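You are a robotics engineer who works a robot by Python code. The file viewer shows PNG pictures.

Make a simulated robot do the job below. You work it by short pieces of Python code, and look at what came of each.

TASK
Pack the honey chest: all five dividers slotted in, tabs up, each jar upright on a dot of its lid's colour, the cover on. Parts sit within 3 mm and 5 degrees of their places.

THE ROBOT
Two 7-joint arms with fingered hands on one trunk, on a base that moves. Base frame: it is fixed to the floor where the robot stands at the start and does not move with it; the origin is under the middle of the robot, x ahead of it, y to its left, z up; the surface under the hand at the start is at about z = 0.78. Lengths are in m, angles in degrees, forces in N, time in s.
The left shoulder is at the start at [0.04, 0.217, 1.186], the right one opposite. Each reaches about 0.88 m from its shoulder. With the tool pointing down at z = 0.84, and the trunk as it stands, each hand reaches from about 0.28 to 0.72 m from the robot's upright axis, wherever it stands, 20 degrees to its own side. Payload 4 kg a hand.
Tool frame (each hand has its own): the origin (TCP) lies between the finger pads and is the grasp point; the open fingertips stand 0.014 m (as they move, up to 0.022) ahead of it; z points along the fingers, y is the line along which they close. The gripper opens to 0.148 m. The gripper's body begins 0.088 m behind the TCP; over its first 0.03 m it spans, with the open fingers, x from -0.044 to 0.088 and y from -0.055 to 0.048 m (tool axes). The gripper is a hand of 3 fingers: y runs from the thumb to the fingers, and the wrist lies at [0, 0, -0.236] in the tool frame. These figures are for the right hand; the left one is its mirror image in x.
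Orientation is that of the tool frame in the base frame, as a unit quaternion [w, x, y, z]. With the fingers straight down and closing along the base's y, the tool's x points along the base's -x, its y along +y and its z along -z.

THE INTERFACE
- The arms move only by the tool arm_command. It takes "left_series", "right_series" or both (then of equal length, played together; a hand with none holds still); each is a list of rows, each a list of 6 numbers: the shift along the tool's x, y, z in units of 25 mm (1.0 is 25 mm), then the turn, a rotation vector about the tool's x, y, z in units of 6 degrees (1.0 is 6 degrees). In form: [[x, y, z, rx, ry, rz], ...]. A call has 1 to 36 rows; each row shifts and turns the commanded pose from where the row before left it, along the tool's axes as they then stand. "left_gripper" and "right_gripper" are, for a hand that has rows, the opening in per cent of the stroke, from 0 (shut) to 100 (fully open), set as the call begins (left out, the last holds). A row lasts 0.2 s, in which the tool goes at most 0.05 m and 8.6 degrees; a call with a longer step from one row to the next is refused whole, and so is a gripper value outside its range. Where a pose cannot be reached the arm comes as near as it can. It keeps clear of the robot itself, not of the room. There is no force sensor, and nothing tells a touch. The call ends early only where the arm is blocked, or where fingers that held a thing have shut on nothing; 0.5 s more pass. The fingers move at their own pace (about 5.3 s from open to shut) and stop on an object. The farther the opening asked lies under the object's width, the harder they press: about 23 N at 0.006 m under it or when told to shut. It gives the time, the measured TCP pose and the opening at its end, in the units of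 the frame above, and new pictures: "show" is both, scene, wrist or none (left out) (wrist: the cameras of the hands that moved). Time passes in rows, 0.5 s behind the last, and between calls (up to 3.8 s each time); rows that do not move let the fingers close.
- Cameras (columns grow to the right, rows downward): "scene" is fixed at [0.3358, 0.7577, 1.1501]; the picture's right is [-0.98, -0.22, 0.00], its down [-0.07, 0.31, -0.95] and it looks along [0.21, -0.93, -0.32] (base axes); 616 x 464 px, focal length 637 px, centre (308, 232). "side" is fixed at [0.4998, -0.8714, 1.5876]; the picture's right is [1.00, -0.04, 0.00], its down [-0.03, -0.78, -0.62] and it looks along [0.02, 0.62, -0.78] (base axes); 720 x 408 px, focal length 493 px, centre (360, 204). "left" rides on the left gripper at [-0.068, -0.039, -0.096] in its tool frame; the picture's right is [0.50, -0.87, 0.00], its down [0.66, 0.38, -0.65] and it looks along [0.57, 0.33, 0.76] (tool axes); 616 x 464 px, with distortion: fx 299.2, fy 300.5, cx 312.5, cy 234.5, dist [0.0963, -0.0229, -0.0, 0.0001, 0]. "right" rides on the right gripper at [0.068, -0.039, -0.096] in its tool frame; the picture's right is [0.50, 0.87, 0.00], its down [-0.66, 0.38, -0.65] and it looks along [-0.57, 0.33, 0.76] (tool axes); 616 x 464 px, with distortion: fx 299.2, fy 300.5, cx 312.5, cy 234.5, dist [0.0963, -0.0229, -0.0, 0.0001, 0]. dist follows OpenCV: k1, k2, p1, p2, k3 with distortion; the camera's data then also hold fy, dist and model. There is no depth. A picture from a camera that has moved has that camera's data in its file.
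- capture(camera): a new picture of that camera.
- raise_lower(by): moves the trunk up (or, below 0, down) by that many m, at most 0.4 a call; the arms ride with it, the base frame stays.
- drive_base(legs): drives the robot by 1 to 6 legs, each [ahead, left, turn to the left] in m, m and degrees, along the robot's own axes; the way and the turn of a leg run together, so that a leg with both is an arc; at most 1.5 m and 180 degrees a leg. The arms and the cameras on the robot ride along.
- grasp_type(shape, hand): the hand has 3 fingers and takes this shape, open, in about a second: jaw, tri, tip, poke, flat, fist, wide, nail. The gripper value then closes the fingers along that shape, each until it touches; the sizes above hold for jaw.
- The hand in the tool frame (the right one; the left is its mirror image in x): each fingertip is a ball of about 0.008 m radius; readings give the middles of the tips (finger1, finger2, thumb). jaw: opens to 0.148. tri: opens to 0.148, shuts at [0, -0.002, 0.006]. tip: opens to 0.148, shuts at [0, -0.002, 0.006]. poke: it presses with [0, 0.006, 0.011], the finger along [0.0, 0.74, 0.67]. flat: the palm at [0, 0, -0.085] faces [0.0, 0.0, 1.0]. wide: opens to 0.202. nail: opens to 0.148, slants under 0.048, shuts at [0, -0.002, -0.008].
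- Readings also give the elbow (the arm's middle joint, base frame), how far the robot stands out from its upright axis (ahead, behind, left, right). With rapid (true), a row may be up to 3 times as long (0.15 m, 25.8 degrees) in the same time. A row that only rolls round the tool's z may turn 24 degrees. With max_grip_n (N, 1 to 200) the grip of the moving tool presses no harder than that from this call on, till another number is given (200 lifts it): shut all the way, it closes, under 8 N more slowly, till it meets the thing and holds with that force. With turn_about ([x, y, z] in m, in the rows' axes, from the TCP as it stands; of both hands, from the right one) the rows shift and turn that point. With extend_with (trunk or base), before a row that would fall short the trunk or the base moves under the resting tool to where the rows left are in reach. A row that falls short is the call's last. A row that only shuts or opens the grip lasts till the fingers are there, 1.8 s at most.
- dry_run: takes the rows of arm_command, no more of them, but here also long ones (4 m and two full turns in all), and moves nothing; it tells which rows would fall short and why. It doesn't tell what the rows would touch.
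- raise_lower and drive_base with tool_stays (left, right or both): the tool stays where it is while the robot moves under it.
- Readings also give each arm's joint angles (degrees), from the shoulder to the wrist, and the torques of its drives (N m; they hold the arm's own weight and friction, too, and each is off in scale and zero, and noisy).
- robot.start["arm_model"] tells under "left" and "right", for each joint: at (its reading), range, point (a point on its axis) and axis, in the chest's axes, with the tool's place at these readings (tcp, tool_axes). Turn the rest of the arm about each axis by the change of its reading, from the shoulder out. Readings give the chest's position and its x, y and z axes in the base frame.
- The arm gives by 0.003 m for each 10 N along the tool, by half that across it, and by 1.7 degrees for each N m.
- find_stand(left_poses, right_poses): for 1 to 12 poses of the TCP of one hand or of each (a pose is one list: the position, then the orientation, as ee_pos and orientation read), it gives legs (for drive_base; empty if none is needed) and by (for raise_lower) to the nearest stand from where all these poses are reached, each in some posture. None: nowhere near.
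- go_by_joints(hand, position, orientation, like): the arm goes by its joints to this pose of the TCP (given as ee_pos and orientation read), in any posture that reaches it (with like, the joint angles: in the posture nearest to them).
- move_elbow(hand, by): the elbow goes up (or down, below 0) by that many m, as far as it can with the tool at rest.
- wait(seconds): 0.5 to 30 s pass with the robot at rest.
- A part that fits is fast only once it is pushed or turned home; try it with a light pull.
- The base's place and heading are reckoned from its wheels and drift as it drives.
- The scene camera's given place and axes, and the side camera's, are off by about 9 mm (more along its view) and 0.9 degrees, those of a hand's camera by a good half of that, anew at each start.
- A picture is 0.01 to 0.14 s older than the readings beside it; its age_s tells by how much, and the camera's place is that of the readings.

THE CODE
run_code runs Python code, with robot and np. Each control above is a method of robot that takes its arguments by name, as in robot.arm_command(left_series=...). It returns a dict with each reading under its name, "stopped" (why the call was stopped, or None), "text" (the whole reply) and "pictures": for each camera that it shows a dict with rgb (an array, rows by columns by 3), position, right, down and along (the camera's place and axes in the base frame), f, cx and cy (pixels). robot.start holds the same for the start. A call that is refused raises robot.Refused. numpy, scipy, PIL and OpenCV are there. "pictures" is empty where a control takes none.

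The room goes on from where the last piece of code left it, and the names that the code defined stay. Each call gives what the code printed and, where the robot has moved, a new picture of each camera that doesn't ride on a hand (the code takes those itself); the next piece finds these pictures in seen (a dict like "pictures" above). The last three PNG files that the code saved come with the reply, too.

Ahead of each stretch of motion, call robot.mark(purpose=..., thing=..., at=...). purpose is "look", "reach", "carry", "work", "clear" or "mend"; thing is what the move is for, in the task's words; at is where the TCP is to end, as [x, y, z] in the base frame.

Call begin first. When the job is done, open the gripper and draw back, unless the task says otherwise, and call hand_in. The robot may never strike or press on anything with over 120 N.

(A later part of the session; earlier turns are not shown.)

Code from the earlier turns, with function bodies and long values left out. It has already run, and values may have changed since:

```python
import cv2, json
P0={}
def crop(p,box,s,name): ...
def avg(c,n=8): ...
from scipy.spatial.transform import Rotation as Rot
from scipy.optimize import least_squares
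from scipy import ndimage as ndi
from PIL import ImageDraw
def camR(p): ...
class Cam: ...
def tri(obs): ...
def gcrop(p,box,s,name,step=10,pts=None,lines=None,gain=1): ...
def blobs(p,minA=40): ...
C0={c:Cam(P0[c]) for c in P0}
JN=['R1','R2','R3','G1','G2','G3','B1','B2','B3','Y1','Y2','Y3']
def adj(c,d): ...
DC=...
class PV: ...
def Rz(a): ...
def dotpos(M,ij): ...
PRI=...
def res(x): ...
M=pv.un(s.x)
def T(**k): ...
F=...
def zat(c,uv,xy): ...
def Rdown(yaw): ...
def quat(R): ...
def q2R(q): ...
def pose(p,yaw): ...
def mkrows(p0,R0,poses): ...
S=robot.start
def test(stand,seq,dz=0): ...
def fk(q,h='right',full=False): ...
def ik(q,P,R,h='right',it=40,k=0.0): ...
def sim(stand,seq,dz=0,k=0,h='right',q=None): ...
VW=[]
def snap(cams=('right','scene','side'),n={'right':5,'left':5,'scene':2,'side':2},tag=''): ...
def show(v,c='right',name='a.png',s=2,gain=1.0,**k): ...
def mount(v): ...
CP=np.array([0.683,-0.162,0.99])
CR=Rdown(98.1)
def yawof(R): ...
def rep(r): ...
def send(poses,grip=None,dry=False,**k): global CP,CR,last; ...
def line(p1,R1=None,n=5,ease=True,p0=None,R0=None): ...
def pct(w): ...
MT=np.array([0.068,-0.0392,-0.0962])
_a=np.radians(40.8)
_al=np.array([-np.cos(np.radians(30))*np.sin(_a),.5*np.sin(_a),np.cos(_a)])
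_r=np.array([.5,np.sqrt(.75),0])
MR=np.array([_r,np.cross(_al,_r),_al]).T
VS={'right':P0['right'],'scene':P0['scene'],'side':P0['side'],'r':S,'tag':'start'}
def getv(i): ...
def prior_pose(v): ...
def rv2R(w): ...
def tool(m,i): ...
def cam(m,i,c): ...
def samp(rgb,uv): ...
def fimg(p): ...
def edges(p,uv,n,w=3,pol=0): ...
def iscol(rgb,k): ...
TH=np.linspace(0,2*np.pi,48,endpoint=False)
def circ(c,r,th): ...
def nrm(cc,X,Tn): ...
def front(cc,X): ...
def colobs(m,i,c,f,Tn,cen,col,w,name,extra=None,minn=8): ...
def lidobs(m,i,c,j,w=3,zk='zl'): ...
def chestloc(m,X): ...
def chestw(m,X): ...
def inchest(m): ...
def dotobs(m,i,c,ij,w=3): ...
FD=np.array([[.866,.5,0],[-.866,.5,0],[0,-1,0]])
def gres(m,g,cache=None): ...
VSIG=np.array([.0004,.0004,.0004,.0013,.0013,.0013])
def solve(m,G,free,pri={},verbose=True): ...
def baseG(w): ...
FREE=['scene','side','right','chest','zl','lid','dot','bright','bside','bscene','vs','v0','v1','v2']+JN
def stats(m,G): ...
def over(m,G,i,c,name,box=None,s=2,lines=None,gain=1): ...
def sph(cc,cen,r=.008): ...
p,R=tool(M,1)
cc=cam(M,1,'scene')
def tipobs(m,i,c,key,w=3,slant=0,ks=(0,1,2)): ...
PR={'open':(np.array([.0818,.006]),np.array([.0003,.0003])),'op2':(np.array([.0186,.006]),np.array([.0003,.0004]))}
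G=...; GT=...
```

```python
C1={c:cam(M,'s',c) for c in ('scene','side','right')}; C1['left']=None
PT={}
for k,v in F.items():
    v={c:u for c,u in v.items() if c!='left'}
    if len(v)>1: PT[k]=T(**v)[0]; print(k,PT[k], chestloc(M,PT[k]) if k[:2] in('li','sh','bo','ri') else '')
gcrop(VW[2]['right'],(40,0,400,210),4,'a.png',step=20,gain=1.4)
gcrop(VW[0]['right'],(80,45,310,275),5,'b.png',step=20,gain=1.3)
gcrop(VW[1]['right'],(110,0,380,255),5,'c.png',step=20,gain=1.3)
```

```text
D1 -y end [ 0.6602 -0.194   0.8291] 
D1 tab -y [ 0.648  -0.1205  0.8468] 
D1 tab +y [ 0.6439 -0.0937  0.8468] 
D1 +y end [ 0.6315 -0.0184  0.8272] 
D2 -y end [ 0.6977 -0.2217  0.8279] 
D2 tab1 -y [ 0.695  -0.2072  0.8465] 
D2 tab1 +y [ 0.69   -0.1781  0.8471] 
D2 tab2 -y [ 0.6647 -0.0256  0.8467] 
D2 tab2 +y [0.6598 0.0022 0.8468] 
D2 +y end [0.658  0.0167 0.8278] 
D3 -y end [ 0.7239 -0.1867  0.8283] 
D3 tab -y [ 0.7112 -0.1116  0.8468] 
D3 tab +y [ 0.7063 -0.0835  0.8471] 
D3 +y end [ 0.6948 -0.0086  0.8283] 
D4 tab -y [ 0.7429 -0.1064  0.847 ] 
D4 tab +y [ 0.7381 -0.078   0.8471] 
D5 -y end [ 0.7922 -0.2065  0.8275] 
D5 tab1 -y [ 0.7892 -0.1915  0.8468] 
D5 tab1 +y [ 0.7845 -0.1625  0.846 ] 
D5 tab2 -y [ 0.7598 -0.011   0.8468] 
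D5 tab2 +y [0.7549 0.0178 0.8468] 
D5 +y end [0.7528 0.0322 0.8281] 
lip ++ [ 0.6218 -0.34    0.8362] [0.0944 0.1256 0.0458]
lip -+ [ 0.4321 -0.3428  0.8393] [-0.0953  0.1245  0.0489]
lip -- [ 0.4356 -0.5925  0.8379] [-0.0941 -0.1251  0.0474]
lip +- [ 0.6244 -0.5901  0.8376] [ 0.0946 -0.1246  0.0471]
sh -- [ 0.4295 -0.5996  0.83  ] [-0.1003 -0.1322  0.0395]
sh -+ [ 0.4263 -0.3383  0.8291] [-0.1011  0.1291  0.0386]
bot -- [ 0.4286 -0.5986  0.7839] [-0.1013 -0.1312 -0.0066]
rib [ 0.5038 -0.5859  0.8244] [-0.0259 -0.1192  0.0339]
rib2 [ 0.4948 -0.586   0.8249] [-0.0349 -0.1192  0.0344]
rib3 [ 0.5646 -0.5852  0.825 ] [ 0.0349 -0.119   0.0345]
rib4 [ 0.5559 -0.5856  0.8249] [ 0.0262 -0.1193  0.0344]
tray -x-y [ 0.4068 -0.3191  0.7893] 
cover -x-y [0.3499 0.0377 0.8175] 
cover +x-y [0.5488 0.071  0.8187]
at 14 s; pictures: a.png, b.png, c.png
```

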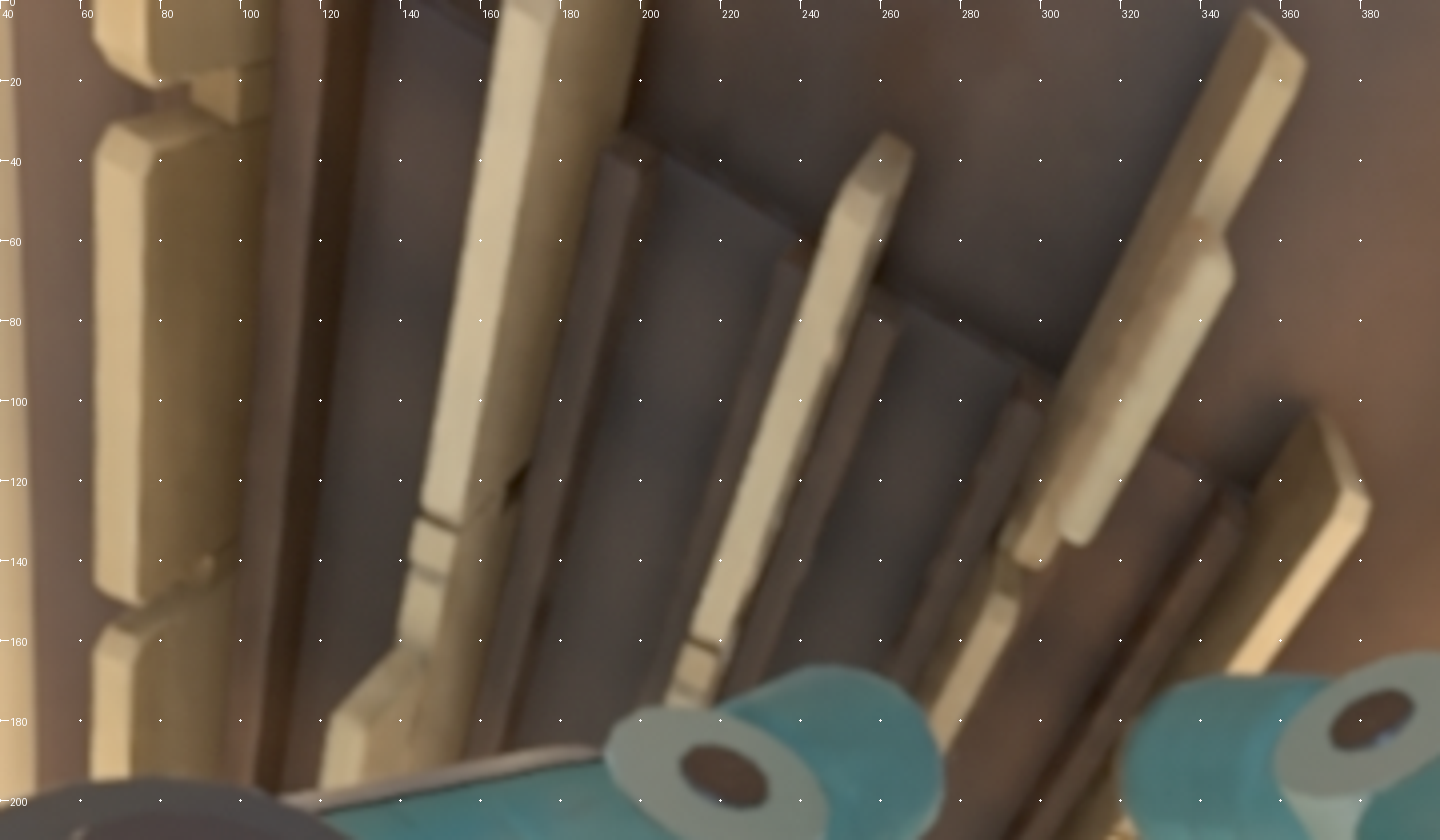

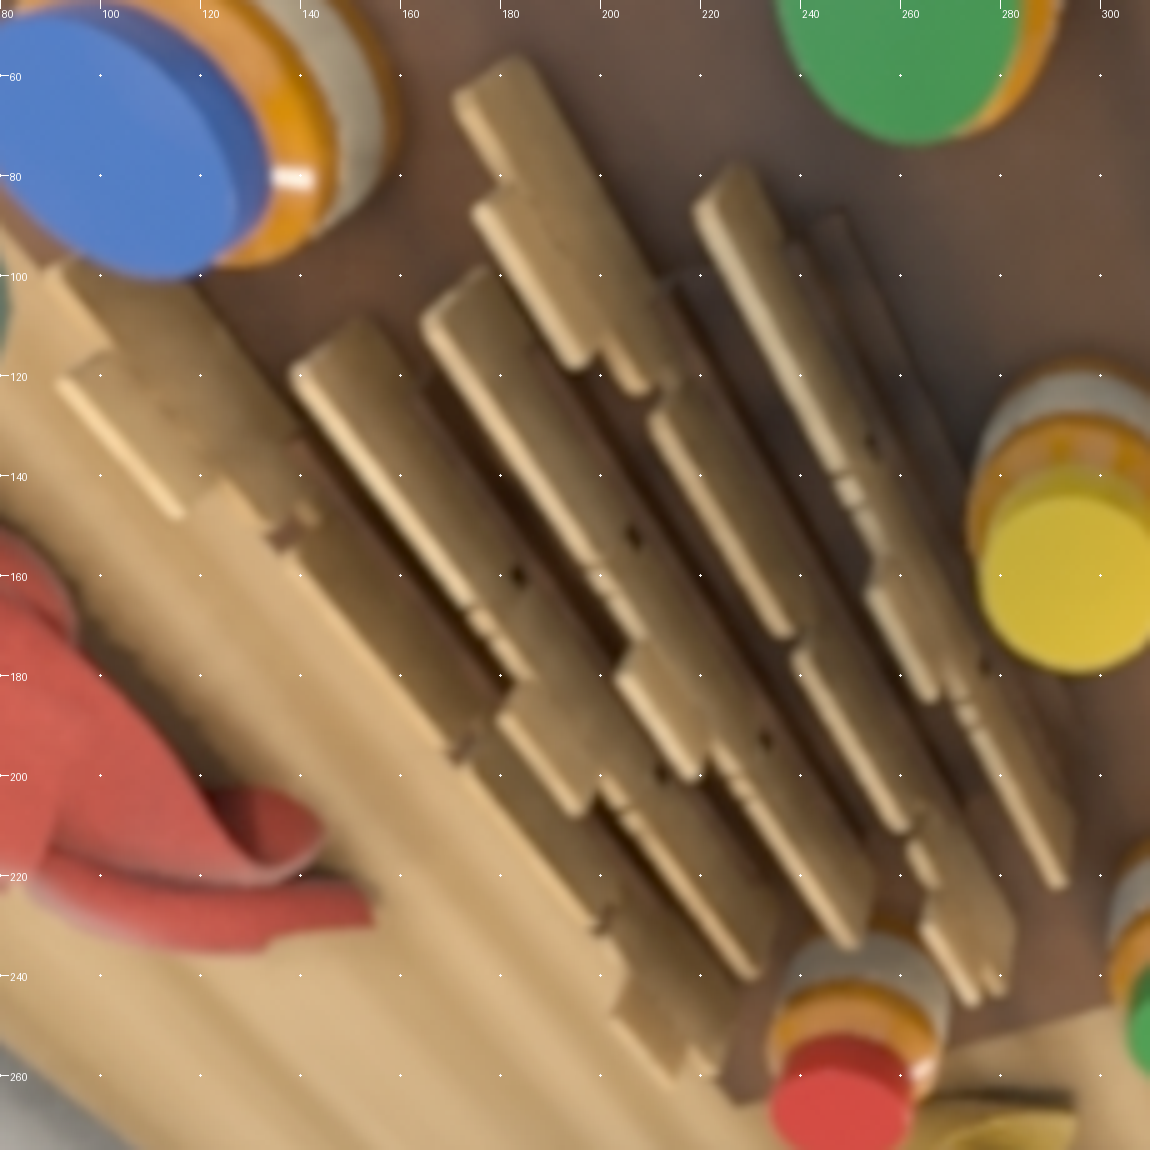

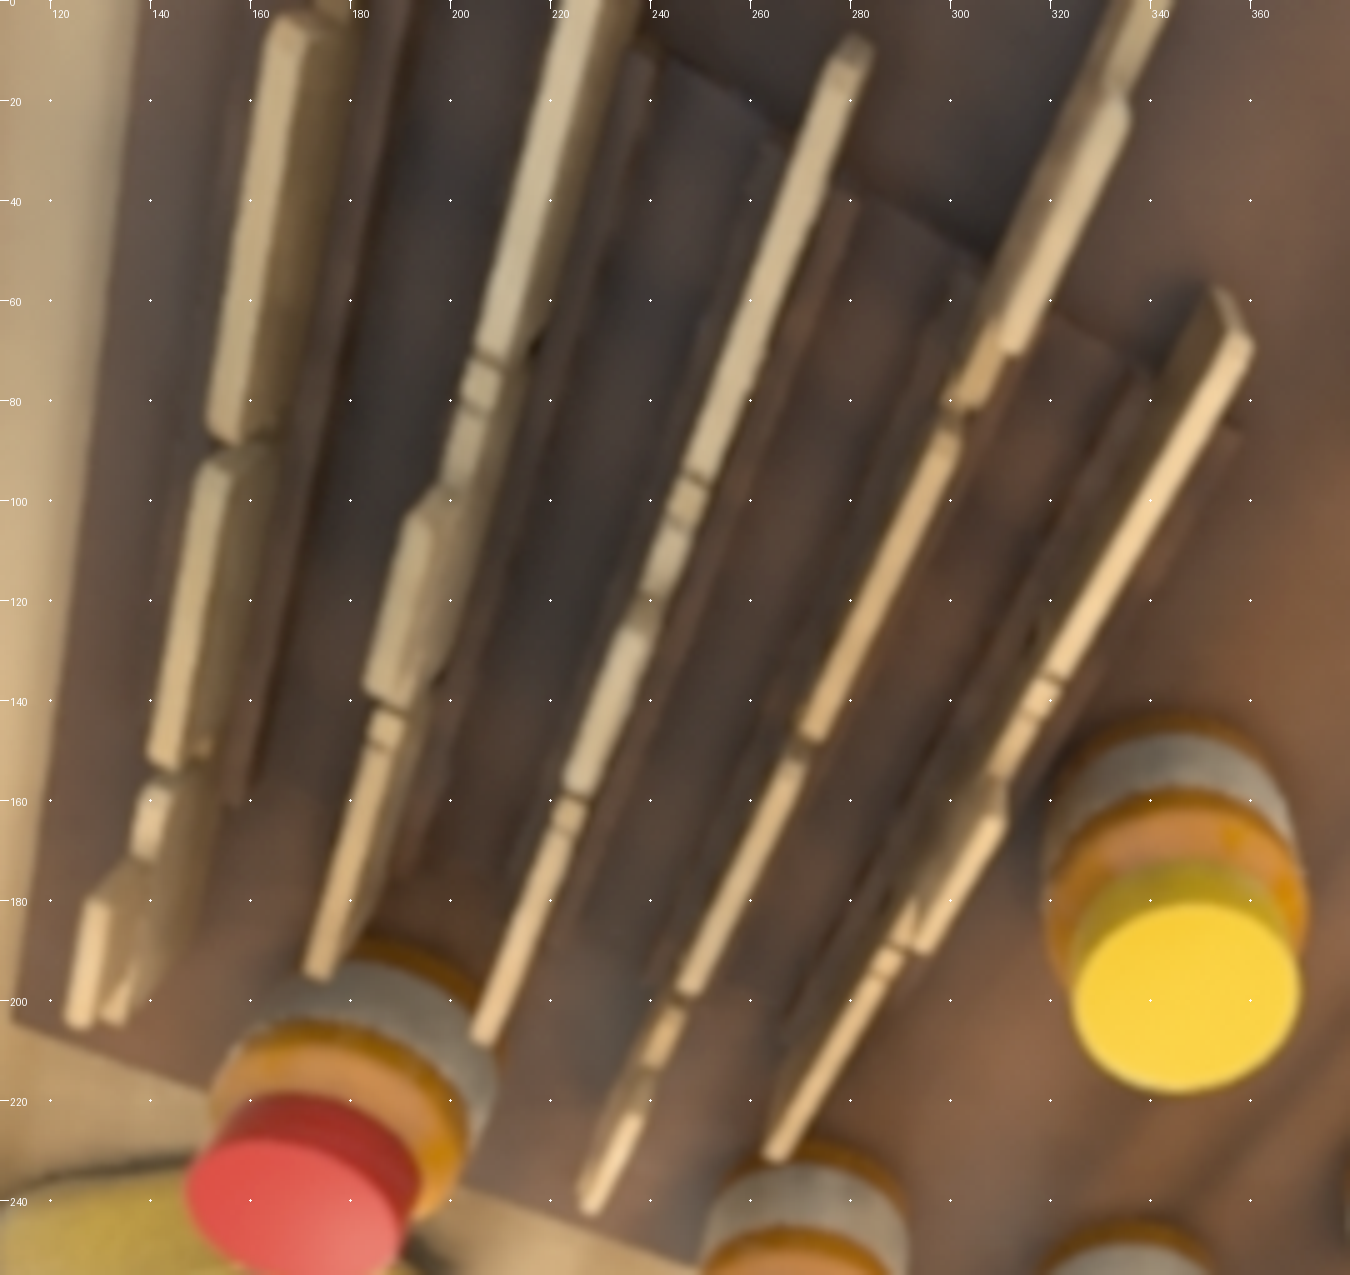

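```python
def segobs(m,i,c,W,A,B,out,w=2,pol=1,name='',bias=1,npx=3,mask=None,gmin=6,sig=.35,nmax=14):
    # W(m,local)->world ; A(m),B(m) local ends ; out local outward direction
    cc=cam(m,i,c); p=getv(i)[c]; E=W(m,np.array([A(m),B(m)]))
    if not front(cc,E).any(): return []
    n=int(np.clip(np.linalg.norm(np.diff(cc.proj(E),axis=0))/npx,2,nmax)); s=(np.arange(n)+.5)[:,None]/n
    f=lambda m:W(m,np.array(A(m))*(1-s)+np.array(B(m))*s)
    X=f(m); uv=cc.proj(X); T_=(E[1]-E[0])/np.linalg.norm(E[1]-E[0]); nn=nrm(cc,X,T_[None])
    ow=W(m,np.array([out],float))-W(m,np.zeros((1,3))); nn*=np.sign(((cc.proj(X+1e-4*ow)-uv)*nn).sum(1))[:,None]
    o,g=edges(p,uv,nn,w,pol); ok=(g>gmin)&front(cc,X)
    for d in (-2.5,2.5):
        ok&=~iscol(samp(fimg(p),o+d*nn),'T')
    if c=='right' and 'mask' in p:
        ok&=~p['mask'][np.clip(o[:,1].astype(int),0,463),np.clip(o[:,0].astype(int),0,615)]
    if mask is not None: ok&=mask(cc,X)
    if ok.sum()<1: return []
    return [dict(i=i,c=c,f=f,ok=ok,n=nn[ok],o=o[ok],name=name,bias=bias,sig=sig*np.sqrt(max(1,ok.sum()/3)))]
def divR(d): return Rz(d[3])@rv2R([d[4],d[5],0])
def divW(k): return lambda m,X:X@divR(m[k]).T+m[k][:3]
M['dv']=np.array([.121,.0905,.0019,.019,.015,.0915,.003]) # half long, half short, half thick, tab h, tab half w, tab pos, half slot
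def faces(m,long):
    Ll,Ls,t,h,tw,tp,s=m['dv']
    if long: return [(-Ll,-tp-tw,0,1,0),(-tp-tw,-tp+tw,h,1,1),(-tp+tw,-.061-s,0,0,1),(-.061+s,-s,0,1,1),(s,.061-s,0,1,1),(.061+s,tp-tw,0,1,0),(tp-tw,tp+tw,h,1,1),(tp+tw,Ll,0,0,1)]
    return [(-Ls,-.033,0,1,0),(-tw,tw,h,1,1),(.033,Ls,0,0,1)]
def divobs(m,i,c,W,long,w=2,name='',ends=True,mask=None,only=None):
    G=[]
    for k,fc in enumerate(faces(m,long)):
        if only is not None and k not in only: continue
        Fk=lambda m,k=k:faces(m,long)[k]
        if fc[1]-fc[0]>.02:
            for sg in(-1,1):
                G+=segobs(m,i,c,W,lambda m,Fk=Fk,sg=sg:[Fk(m)[0]+.003,sg*m['dv'][2],Fk(m)[2]],lambda m,Fk=Fk,sg=sg:[Fk(m)[1]-.003,sg*m['dv'][2],Fk(m)[2]],[0,sg,0],w,1,f'{name}f{k}s{sg}',mask=mask)
            for e,sg in((0,-1),(1,1)):
                if fc[3+e] and ends:
                    G+=segobs(m,i,c,W,lambda m,Fk=Fk,e=e:[Fk(m)[e],-.001,Fk(m)[2]],lambda m,Fk=Fk,e=e:[Fk(m)[e],.001,Fk(m)[2]],[sg,0,0],w,1,f'{name}f{k}e{sg}',mask=mask,sig=.7)
    return G
def divlines(m,cc,W,long,H=.032):
    Ll,Ls,t,h,tw,tp,s=m['dv']; t=.002
    if long:
        half=[(0,-H/2),(s,-H/2),(s,0),(.061-s,0),(.061-s,-H/2),(.061+s,-H/2),(.061+s,0),(tp-tw,0),(tp-tw,h),(tp+tw,h),(tp+tw,0),(Ll,0),(Ll,-H),(0,-H)]
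    else: half=[(0,h),(tw,h),(tw,0),(Ls,0),(Ls,-H),(.0305+s,-H),(.0305+s,-H/2),(.0305-s,-H/2),(.0305-s,-H),(0,-H)]
    L=[]
    for sx in(-1,1):
        for sy in(-1,1):
            X=np.array([(sx*a,sy*t,b) for a,b in half]); L+=polyl(cc,W(m,X))
    return L
def polyl(cc,X):
    X=np.concatenate([np.linspace(X[k],X[k+1],8) for k in range(len(X)-1)]); X=X[front(cc,X)]
    return [cc.proj(X)] if len(X)>1 else []
DL={'D1':False,'D2':True,'D3':False,'D4':False,'D5':True}
for k in DL:
    q=np.mean([PT[n] for n in PT if n.startswith(k+' tab')],0); M[k]=np.array([q[0],q[1],.828,np.radians(99.5),0,0])
    PR[k]=(M[k].copy(),np.array([.01,.01,.01,.05,.05,.001]))
for w in (4,2,1.5):
    GD=[]
    for k in DL:
        for i in (0,1,2): GD+=divobs(M,i,'right',divW(k),DL[k],w*(.6 if i==0 else 1),k)
    solve(M,GD,list(DL)+['dv'],PR,verbose=w==1.5)
for k in DL: print(k,np.degrees(M[k][3:]))
stats(M,GD)
for i,nm,box,s in [(2,'a.png',(40,0,400,340),3.5),(0,'b.png',(80,45,310,275),5)]:
    over(M,[],i,'right',nm,box,s,lines=sum([divlines(M,cam(M,i,'right'),divW(k),DL[k]) for k in DL],[]),gain=1.3)
over(M,[],'s','scene','c.png',(120,195,260,300),10,lines=sum([divlines(M,cam(M,'s','scene'),divW(k),DL[k]) for k in DL],[]))
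```

```text
cost 115.48833909888262 1129
D1 [ 0.6461 -0.1082  0.829   1.7349  0.0027  0.0002] ± [0.0001 0.0002 0.0002 0.0009 0.0072 0.0009]
D2 [ 0.6776 -0.1028  0.8285  1.7355 -0.0019 -0.0002] ± [0.0001 0.0002 0.0002 0.0006 0.0041 0.0009]
D3 [ 0.7092 -0.0976  0.8289  1.7355 -0.0203  0.0002] ± [0.0001 0.0002 0.0003 0.0007 0.0078 0.001 ]
D4 [ 0.741  -0.0918  0.8283  1.7349 -0.005   0.0002] ± [0.0001 0.0003 0.0003 0.001  0.0056 0.001 ]
D5 [ 0.7727 -0.0873  0.8284  1.7328 -0.0228 -0.0001] ± [0.0001 0.0002 0.0003 0.0011 0.0077 0.001 ]
dv [-1.3021e+14  9.0596e-02  2.2434e-03  1.8218e-02  1.5274e-02  9.1215e-02  2.5342e-03] ± [0.     0.0002 0.     0.0002 0.0001 0.0002 0.0001]
D1 [99.4008  0.1529  0.0125]
D2 [99.438  -0.109  -0.0129]
D3 [99.4388 -1.1632  0.0117]
D4 [99.4005 -0.2867  0.0109]
D5 [99.2797 -1.3087 -0.0062]
(0, 'right') 393 mad 0.29
(1, 'right') 423 mad 0.19
(2, 'right') 283 mad 0.21
at 14 s; pictures: a.png, b.png, c.png
```

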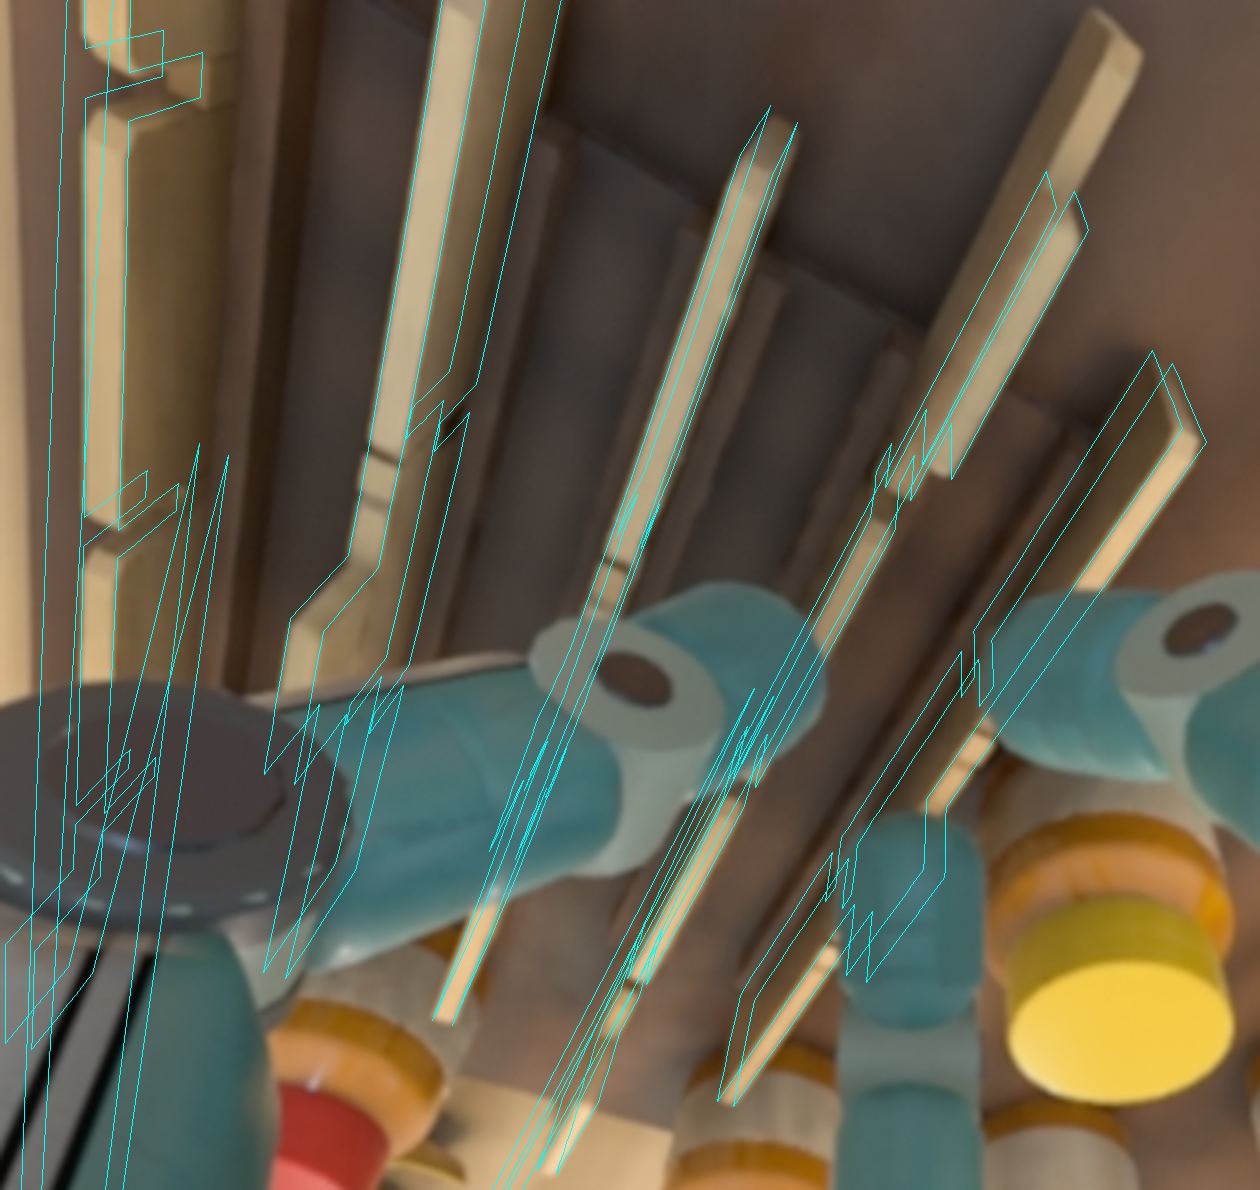

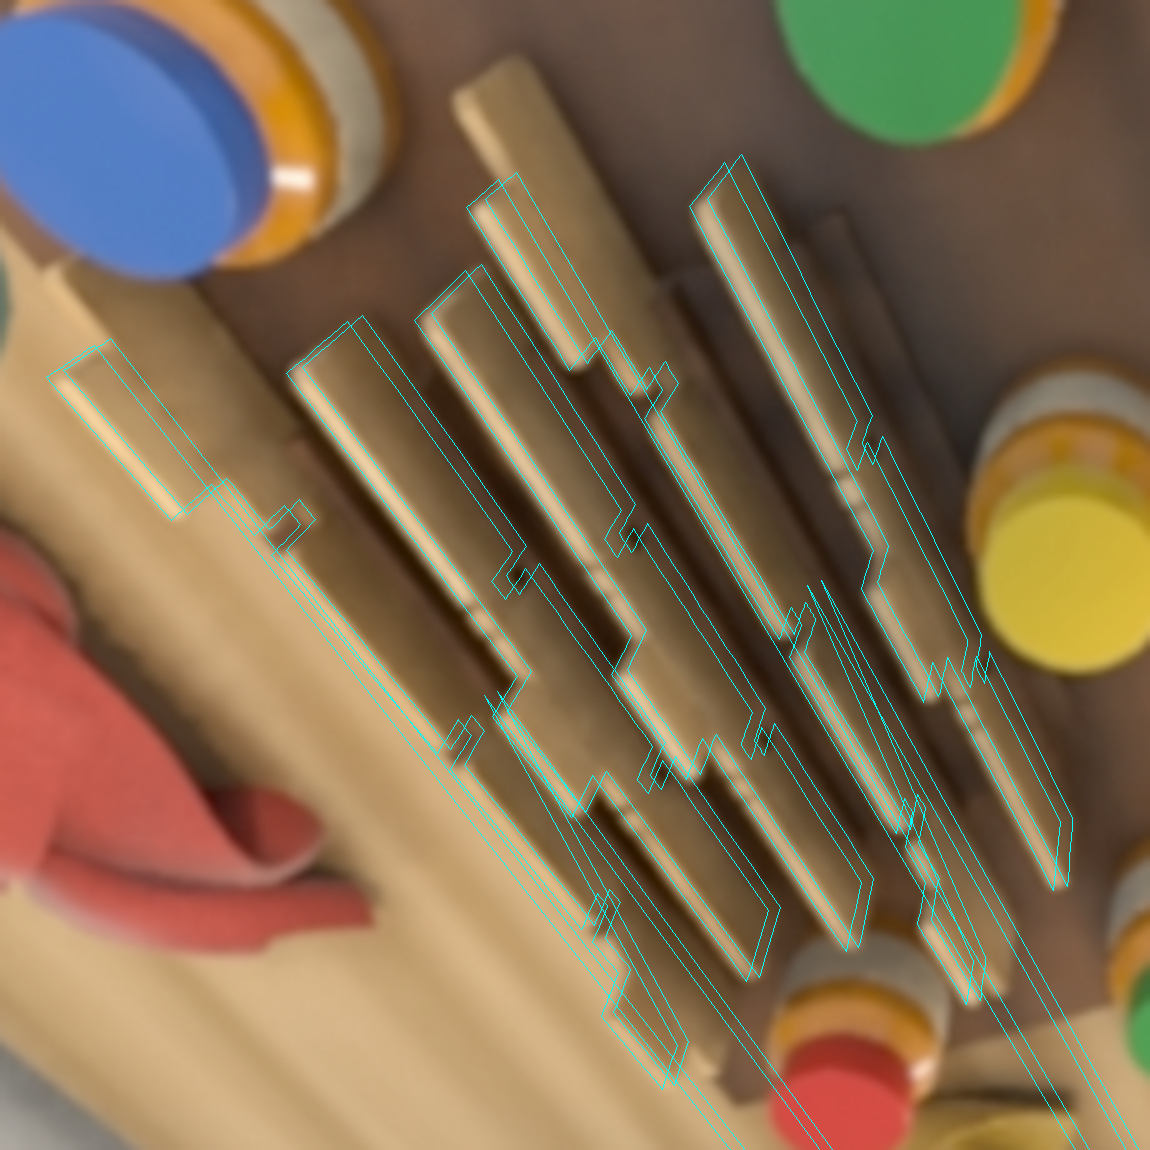

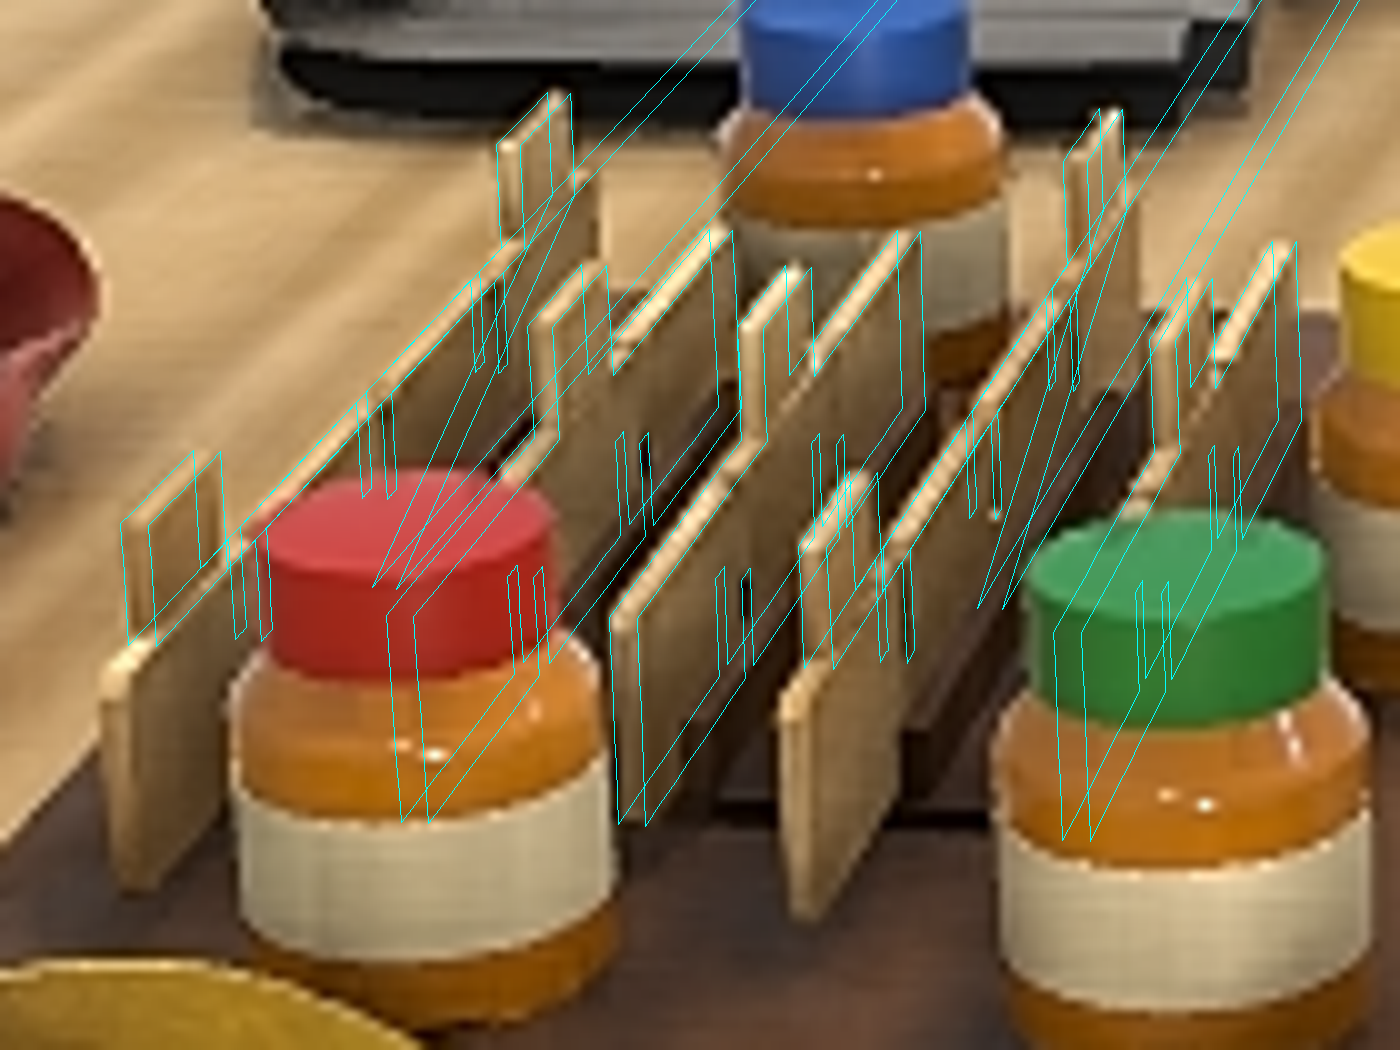

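```python
M['dv'][0]=.1211; M['dv'][3]=.0183
def offs(i):
    p,R=tool(M,i); return p-CP, Rot.from_matrix(R@CR.T).as_rotvec()
print(tool(M,1)[0]-[.683,-.162,.99],np.degrees(Rot.from_matrix(tool(M,1)[1]@CR.T).as_rotvec()))
dp,dr=offs(2); print(dp,np.degrees(dr))
def grasp_pose(k,s,z):
    R=Rdown(np.degrees(M[k][3])); p=divW(k)(M,np.array([s,0,z]))+R@[0,.0033,-.006]; return p,R
p,R=grasp_pose('D2',-.0667,-.0075); print(p,yawof(R))
tp=p-dp; tR=rv2R(-.7*dr)@R
a=line(tp+[0,0,.028],tR,3,ease=False); a+=line(tp,tR,5,ease=False,p0=a[-1][0],R0=tR)
r=send(a,grip=pct(.0172))
v=snap(); show(v,gain=1.3); gcrop(v['scene'],(160,150,290,290),7,'b.png')
```

```text
[-0.0012  0.0005  0.0001] [0.2905 0.0376 0.0154]
[-0.0014 -0.0002  0.0002] [0.2356 0.0127 0.0216]
[ 0.6853 -0.1691  0.827 ] 99.43796305812398
t 16.1 stop None pos [ 0.6871 -0.1697  0.8262] err mm [ 0.4 -0.8 -0.6] rot err [-0.1   0.23 -0.34] w 0.0173
  tips [[0.0138, 0.0079, 0.0055], [-0.0135, 0.0075, 0.006], [0.0002, -0.0169, 0.0059]] q [67.7, 75.5, -84.0, 89.9, -121.8, 88.7, 28.9] tau [10.2, 4.57, 6.38, 0.68, -0.05, -0.15, 0.02] chest z 1.1841
view 3
at 16 s; pictures: scene, side, a.png, b.png
```

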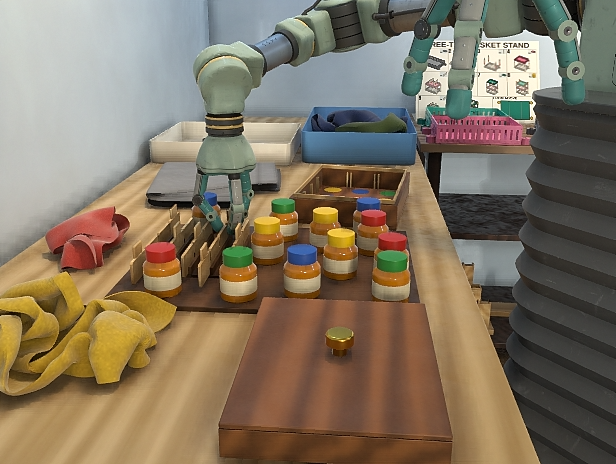

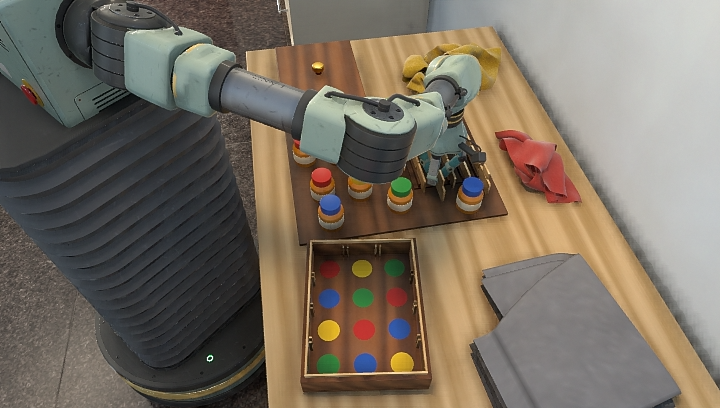

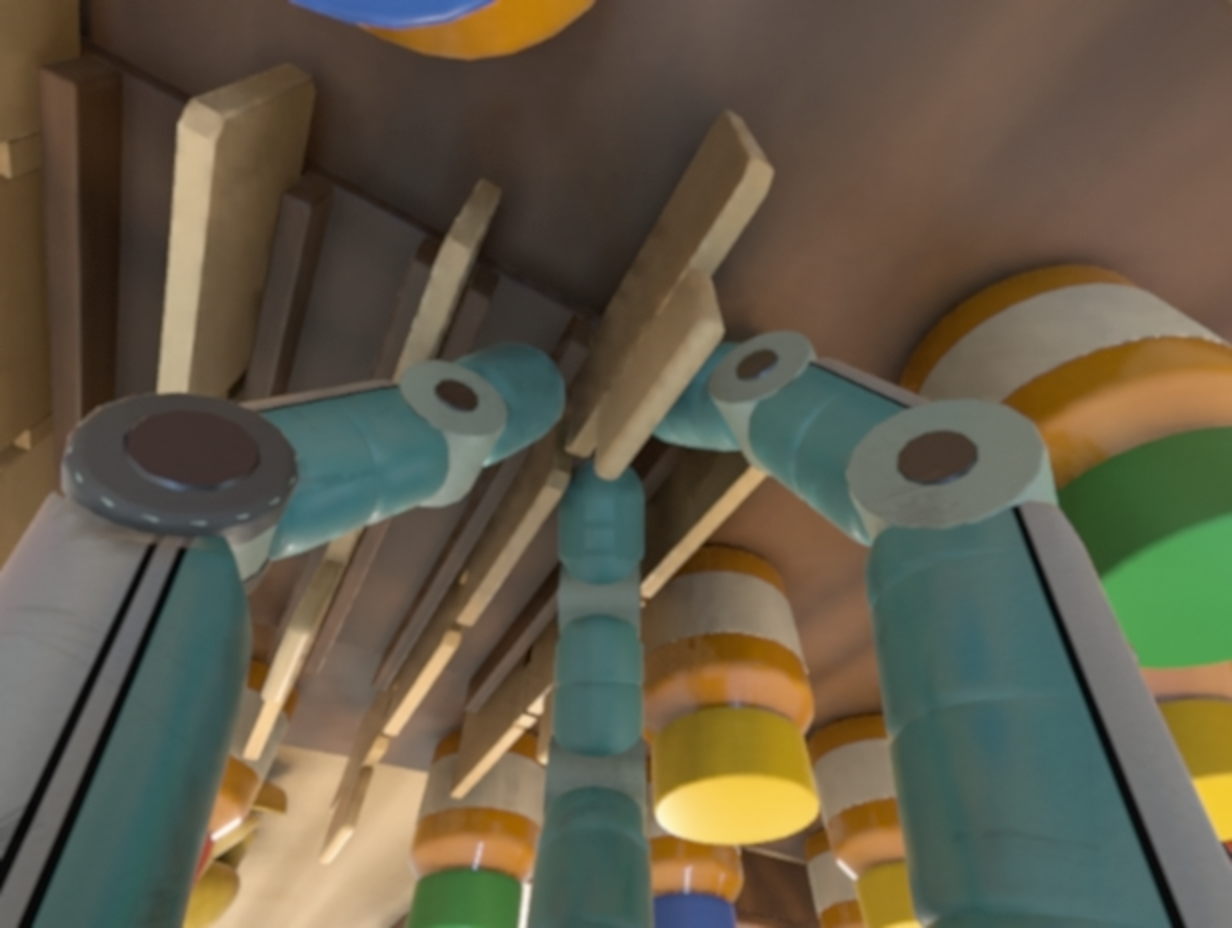

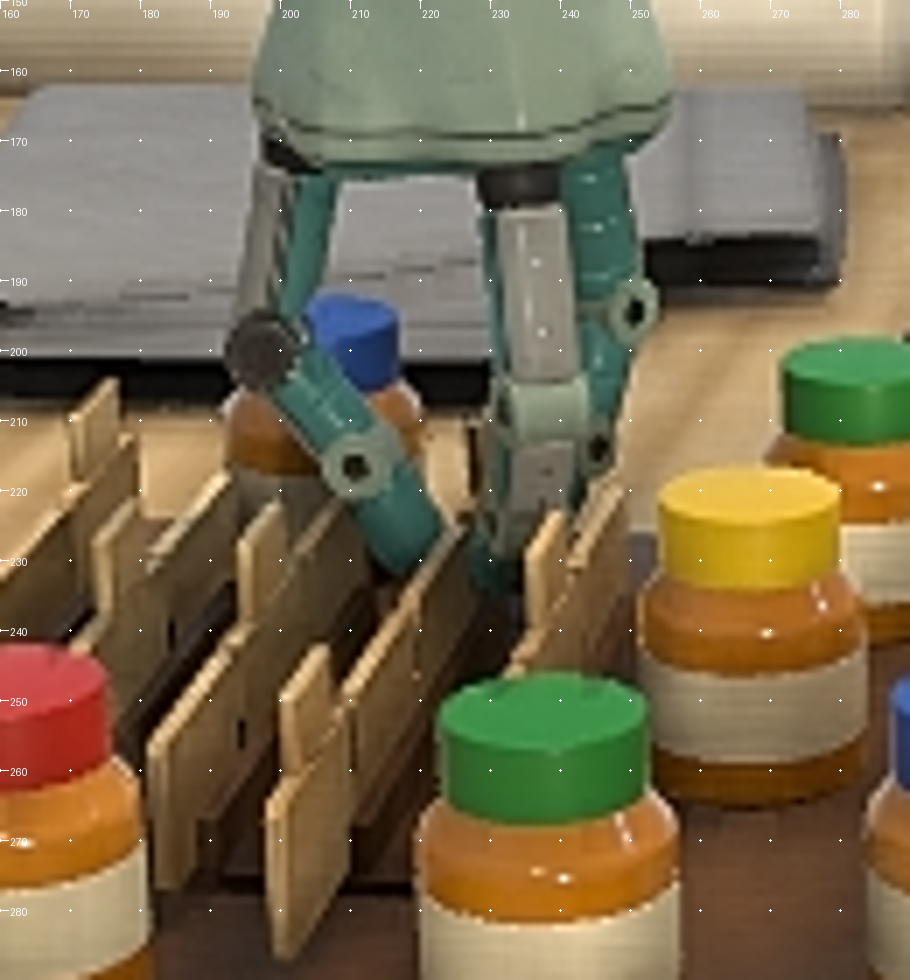

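```python
M['db']=np.array([.1211,.0906,.002,.0183,.015,.0915,.0027,.032,.001]) # Ll,Ls,t/2,tab h,tab w/2,tab pos,slot/2,H,bevel
def divboxes(long):
    def f(m):
        Ll,Ls,t,h,tw,tp,s,H,b=m['db']; P=m['chest'][4]
        if long: L=[(-Ll,-P-s,-H,0),(-P+s,-s,-H,0),(s,P-s,-H,0),(P+s,Ll,-H,0),(-tp-tw,-tp+tw,-.002,h),(tp-tw,tp+tw,-.002,h),(-Ll+.01,Ll-.01,-H,-H/2)]
        else: L=[(-Ls,-P/2-s,-H,0),(-P/2+s,P/2-s,-H,0),(P/2+s,Ls,-H,0),(-tw,tw,-.002,h),(-Ls+.01,Ls-.01,-H/2,0)]
        return np.array([[[a,-t,c],[b_,t,d]] for a,b_,c,d in L]),b
    return f
def raybox(o,X,B,tmax):
    d=X-o; d=np.where(np.abs(d)<1e-12,1e-12,d)
    t0=(B[None,:,0]-o)/d[:,None]; t1=(B[None,:,1]-o)/d[:,None]
    a=np.minimum(t0,t1).max(2); b=np.maximum(t0,t1).min(2)
    return ((a<b)&(b>0)&(a<np.reshape(tmax,(-1,1)))).any(1)
def capsules(m,i):
    v=getv(i); p,R=tool(m,i); out=[]
    for k in range(3):
        r=float(np.hypot(*v['r']['right_fingertips'][k][:2])); u=np.clip((r-.0186)/.0634,-.3,1)
        sk=[(r,.005),(r+.012*(1-u),-.013),(.0505+.019*u,-.041-.003*u),(.039,-.088)]
        P=[p+R@(FD[k]*a+[0,0,b]) for a,b in sk]
        out+=[(P[0],P[1],.0108),(P[1],P[2],.0118),(P[2],P[3],.013)]
    return out
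def bodycaps(m,i):
    v=getv(i); p,R=tool(m,i); z=R[:,2]; el=np.array(v['r']['right_elbow']); sh=np.array(v['r']['chest position'])+np.array(v['r']['chest axes']).T@[.036,-.215,0]
    return [(p-.125*z,p-.13*z,.058),(p-.13*z,p-.22*z,.037),(p-.25*z,el,.062),(el,sh,.062),(p+R@[.075,-.043,-.105],p-.125*z,.02)]
def capocc(o,X,caps):
    occ=np.zeros(len(X),bool); d=X-o; dd=(d*d).sum(1)
    for A,B,r in caps:
        Q=np.linspace(A,B,max(2,int(np.linalg.norm(B-A)/r*3)))
        t=np.clip(((Q-o)@d.T)/dd,0,1); D=np.linalg.norm(o+t[...,None]*d-Q[:,None],axis=2); occ|=(D<r).any(0)
    return occ
def frame(m,W):
    Z=W(m,np.r_[np.zeros((1,3)),np.eye(3)]); return Z[0],(Z[1:]-Z[0]).T
def vismask(m,i,c,occl=(),jars=()):
    caps=capsules(m,i)+(bodycaps(m,i) if c!='right' else [])+[(np.r_[q[:2],q[2]-.035],np.r_[q[:2],q[2]-.008],.028) for q in jars]
    fr=[(frame(m,W),bx(m)[0]) for W,bx in occl]
    def g(cc,X):
        ok=~capocc(cc.t,X,caps)
        for (t,R),B in fr:
            mg=np.linalg.norm(X-cc.t,axis=1).mean()/cc.fx*1.5
            ok&=~raybox((cc.t-t)@R,(X-t)@R,B+np.array([-mg,mg])[None,:,None],1-.004/np.linalg.norm(X-cc.t,axis=1))
        return ok
    return g
def boxobs(m,i,c,W,bx,use,w=2,name='',mask=None,pol=0,inner=False,npx=4,gmin=4,sel=None,sig=.4):
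    cc=cam(m,i,c); p=getv(i)[c]; t,R=frame(m,W); o=(cc.t-t)@R; B,b=bx(m); rec=[]
    for k in use:
        for a in range(3):
            a1,a2=(a+1)%3,(a+2)%3; Ln=B[k,1,a]-B[k,0,a]
            for s1 in(0,1):
                for s2 in(0,1):
                    f1=(o[a1]-B[k,s1,a1])*(2*s1-1); f2=(o[a2]-B[k,s2,a2])*(2*s2-1)
                    if f1<=0 and f2<=0: continue
                    U=np.zeros(3); U[a1]=s1; U[a2]=s2; U[a]=.5; N=2*U-1; bv=np.zeros(3); sil=not(f1>0 and f2>0)
                    if sel is not None and not sel(k,N): continue
                    if sil:
                        fa,ba=(a1,a2) if f1>0 else (a2,a1); ax=fa if f1+f2>0 else ba; bv[ax]=-N[ax]
                    elif inner and N[2]>0: bv=-N*.5; N=N*[1,1,0]
                    else: continue
                    e=min(.4,(b+.0012)/Ln); U0=U.copy();U1=U.copy();U0[a]=e;U1[a]=1-e
                    E=(B[k,0]+np.array([U0,U1])*(B[k,1]-B[k,0]))@R.T+t
                    if not front(cc,E).any(): continue
                    n=int(np.clip(np.linalg.norm(np.diff(cc.proj(E),axis=0))/npx+1,1,14))
                    for s in (np.arange(n)+.5)/n: rec.append((k,U0+s*(U1-U0),bv,np.eye(3)[a],N,sil,np.sqrt(max(1,n/3))*(1 if sil else 2)))
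    if not rec: return []
    K,U,BV,TA,N,SIL,WT=[np.array(x) for x in zip(*rec)]
    def loc(m): B,b=bx(m); return B[K,0]+U*(B[K,1]-B[K,0])+BV*b
    f=lambda m:W(m,loc(m))
    Lc=loc(m); X=f(m); uv=cc.proj(X); nn=nrm(cc,X,TA@R.T); nn*=np.sign(((cc.proj(X+1e-4*N@R.T)-uv)*nn).sum(1))[:,None]
    ob,g=edges(p,uv,nn,w,pol); D=np.linalg.norm(Lc-o,axis=1)
    ok=(g>gmin)&front(cc,X)
    for k in set(K):
        s=K==k; Bo=np.delete(B,k,0)
        if len(Bo): ok[s]&=~raybox(o,Lc[s]+.0012*N[s],Bo,np.where(SIL[s]&(pol!=-0.0 or True)&(name[:1]=='D'),2,1-.002/D[s]))
    if mask is not None: ok&=mask(cc,X)
    if not ok.any(): return []
    return [dict(i=i,c=c,f=f,ok=ok,n=nn[ok],o=ob[ok],name=name,bias=0,sig=sig*WT[ok],K=K[ok],N=N[ok])]
def dobs(m,i,c,W,long,w=2,occl=(),jars=(),**k):
    return boxobs(m,i,c,W,divboxes(long),range(6 if long else 4),w,'D',vismask(m,i,c,occl,jars),**k)
M['v3']=np.zeros(6)
def rackG(w,views,ks=DL):
    G=[]; jars=[np.r_[M[j],M['zl']] for j in JN]
    for k in ks:
        for i,c in views: G+=dobs(M,i,c,divW(k),DL[k],w if c=='right' else 1.5,[(divW(q),divboxes(DL[q])) for q in ks if q!=k],jars,pol=1)
    return G
PR['db']=(M['db'].copy(),np.array([.002]*8+[.0005]))
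for w in (4,2.5,2):
    GD=rackG(w,[(0,'right'),(1,'right'),(2,'right'),(3,'right')])
    G3=sum([lidobs(M,3,'right',j,w) for j in JN],[])
    solve(M,GD+G3,list(DL)+['db','v3'],PR,verbose=w==2)
stats(M,GD+G3)
over(M,GD+G3,3,'right','a.png',(0,0,460,464),3,gain=1.3)
def inhand(i,k):
    p,R=tool(M,i); t,Rd=frame(M,divW(k)); return R.T@(t-p), np.degrees(Rot.from_matrix(R.T@Rd@np.diag([-1.,1,-1])).as_rotvec())
print(inhand(3,'D2'))
```

```text
cost 214.64442867692853 1423
D1 [ 0.646  -0.1077  0.8293  1.7347  0.0105  0.0006] ± [0.0001 0.0001 0.0002 0.0009 0.0039 0.0009]
D2 [ 0.6776 -0.1021  0.8289  1.7351  0.0149 -0.0001] ± [0.     0.0001 0.0002 0.0005 0.002  0.0008]
D3 [ 0.7092 -0.097   0.8289  1.7329 -0.0134  0.0003] ± [0.     0.0002 0.0003 0.0006 0.0021 0.001 ]
D4 [ 0.7408 -0.0919  0.8294  1.7335 -0.0267  0.    ] ± [0.0001 0.0002 0.0003 0.001  0.0031 0.001 ]
D5 [ 0.7724 -0.0865  0.829   1.7336 -0.04    0.    ] ± [0.0001 0.0002 0.0003 0.0011 0.0047 0.0009]
db [0.1212 0.0903 0.0023 0.0183 0.0149 0.0914 0.0031 0.0345 0.0006] ± [0.0001 0.0001 0.     0.0002 0.0001 0.0001 0.0001 0.0003 0.0001]
v3 [-0.0007 -0.0005  0.0004 -0.0003  0.0002 -0.0001] ± [0.     0.0001 0.0001 0.0006 0.0008 0.0005]
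(0, 'right') 420 mad 0.32
(1, 'right') 429 mad 0.18
(2, 'right') 231 mad 0.15
(3, 'right') 298 mad 0.19
(array([-0.068 , -0.0024, -0.0026]), array([-0.5753, -0.2268, -0.3865]))
at 16 s; pictures: a.png
```

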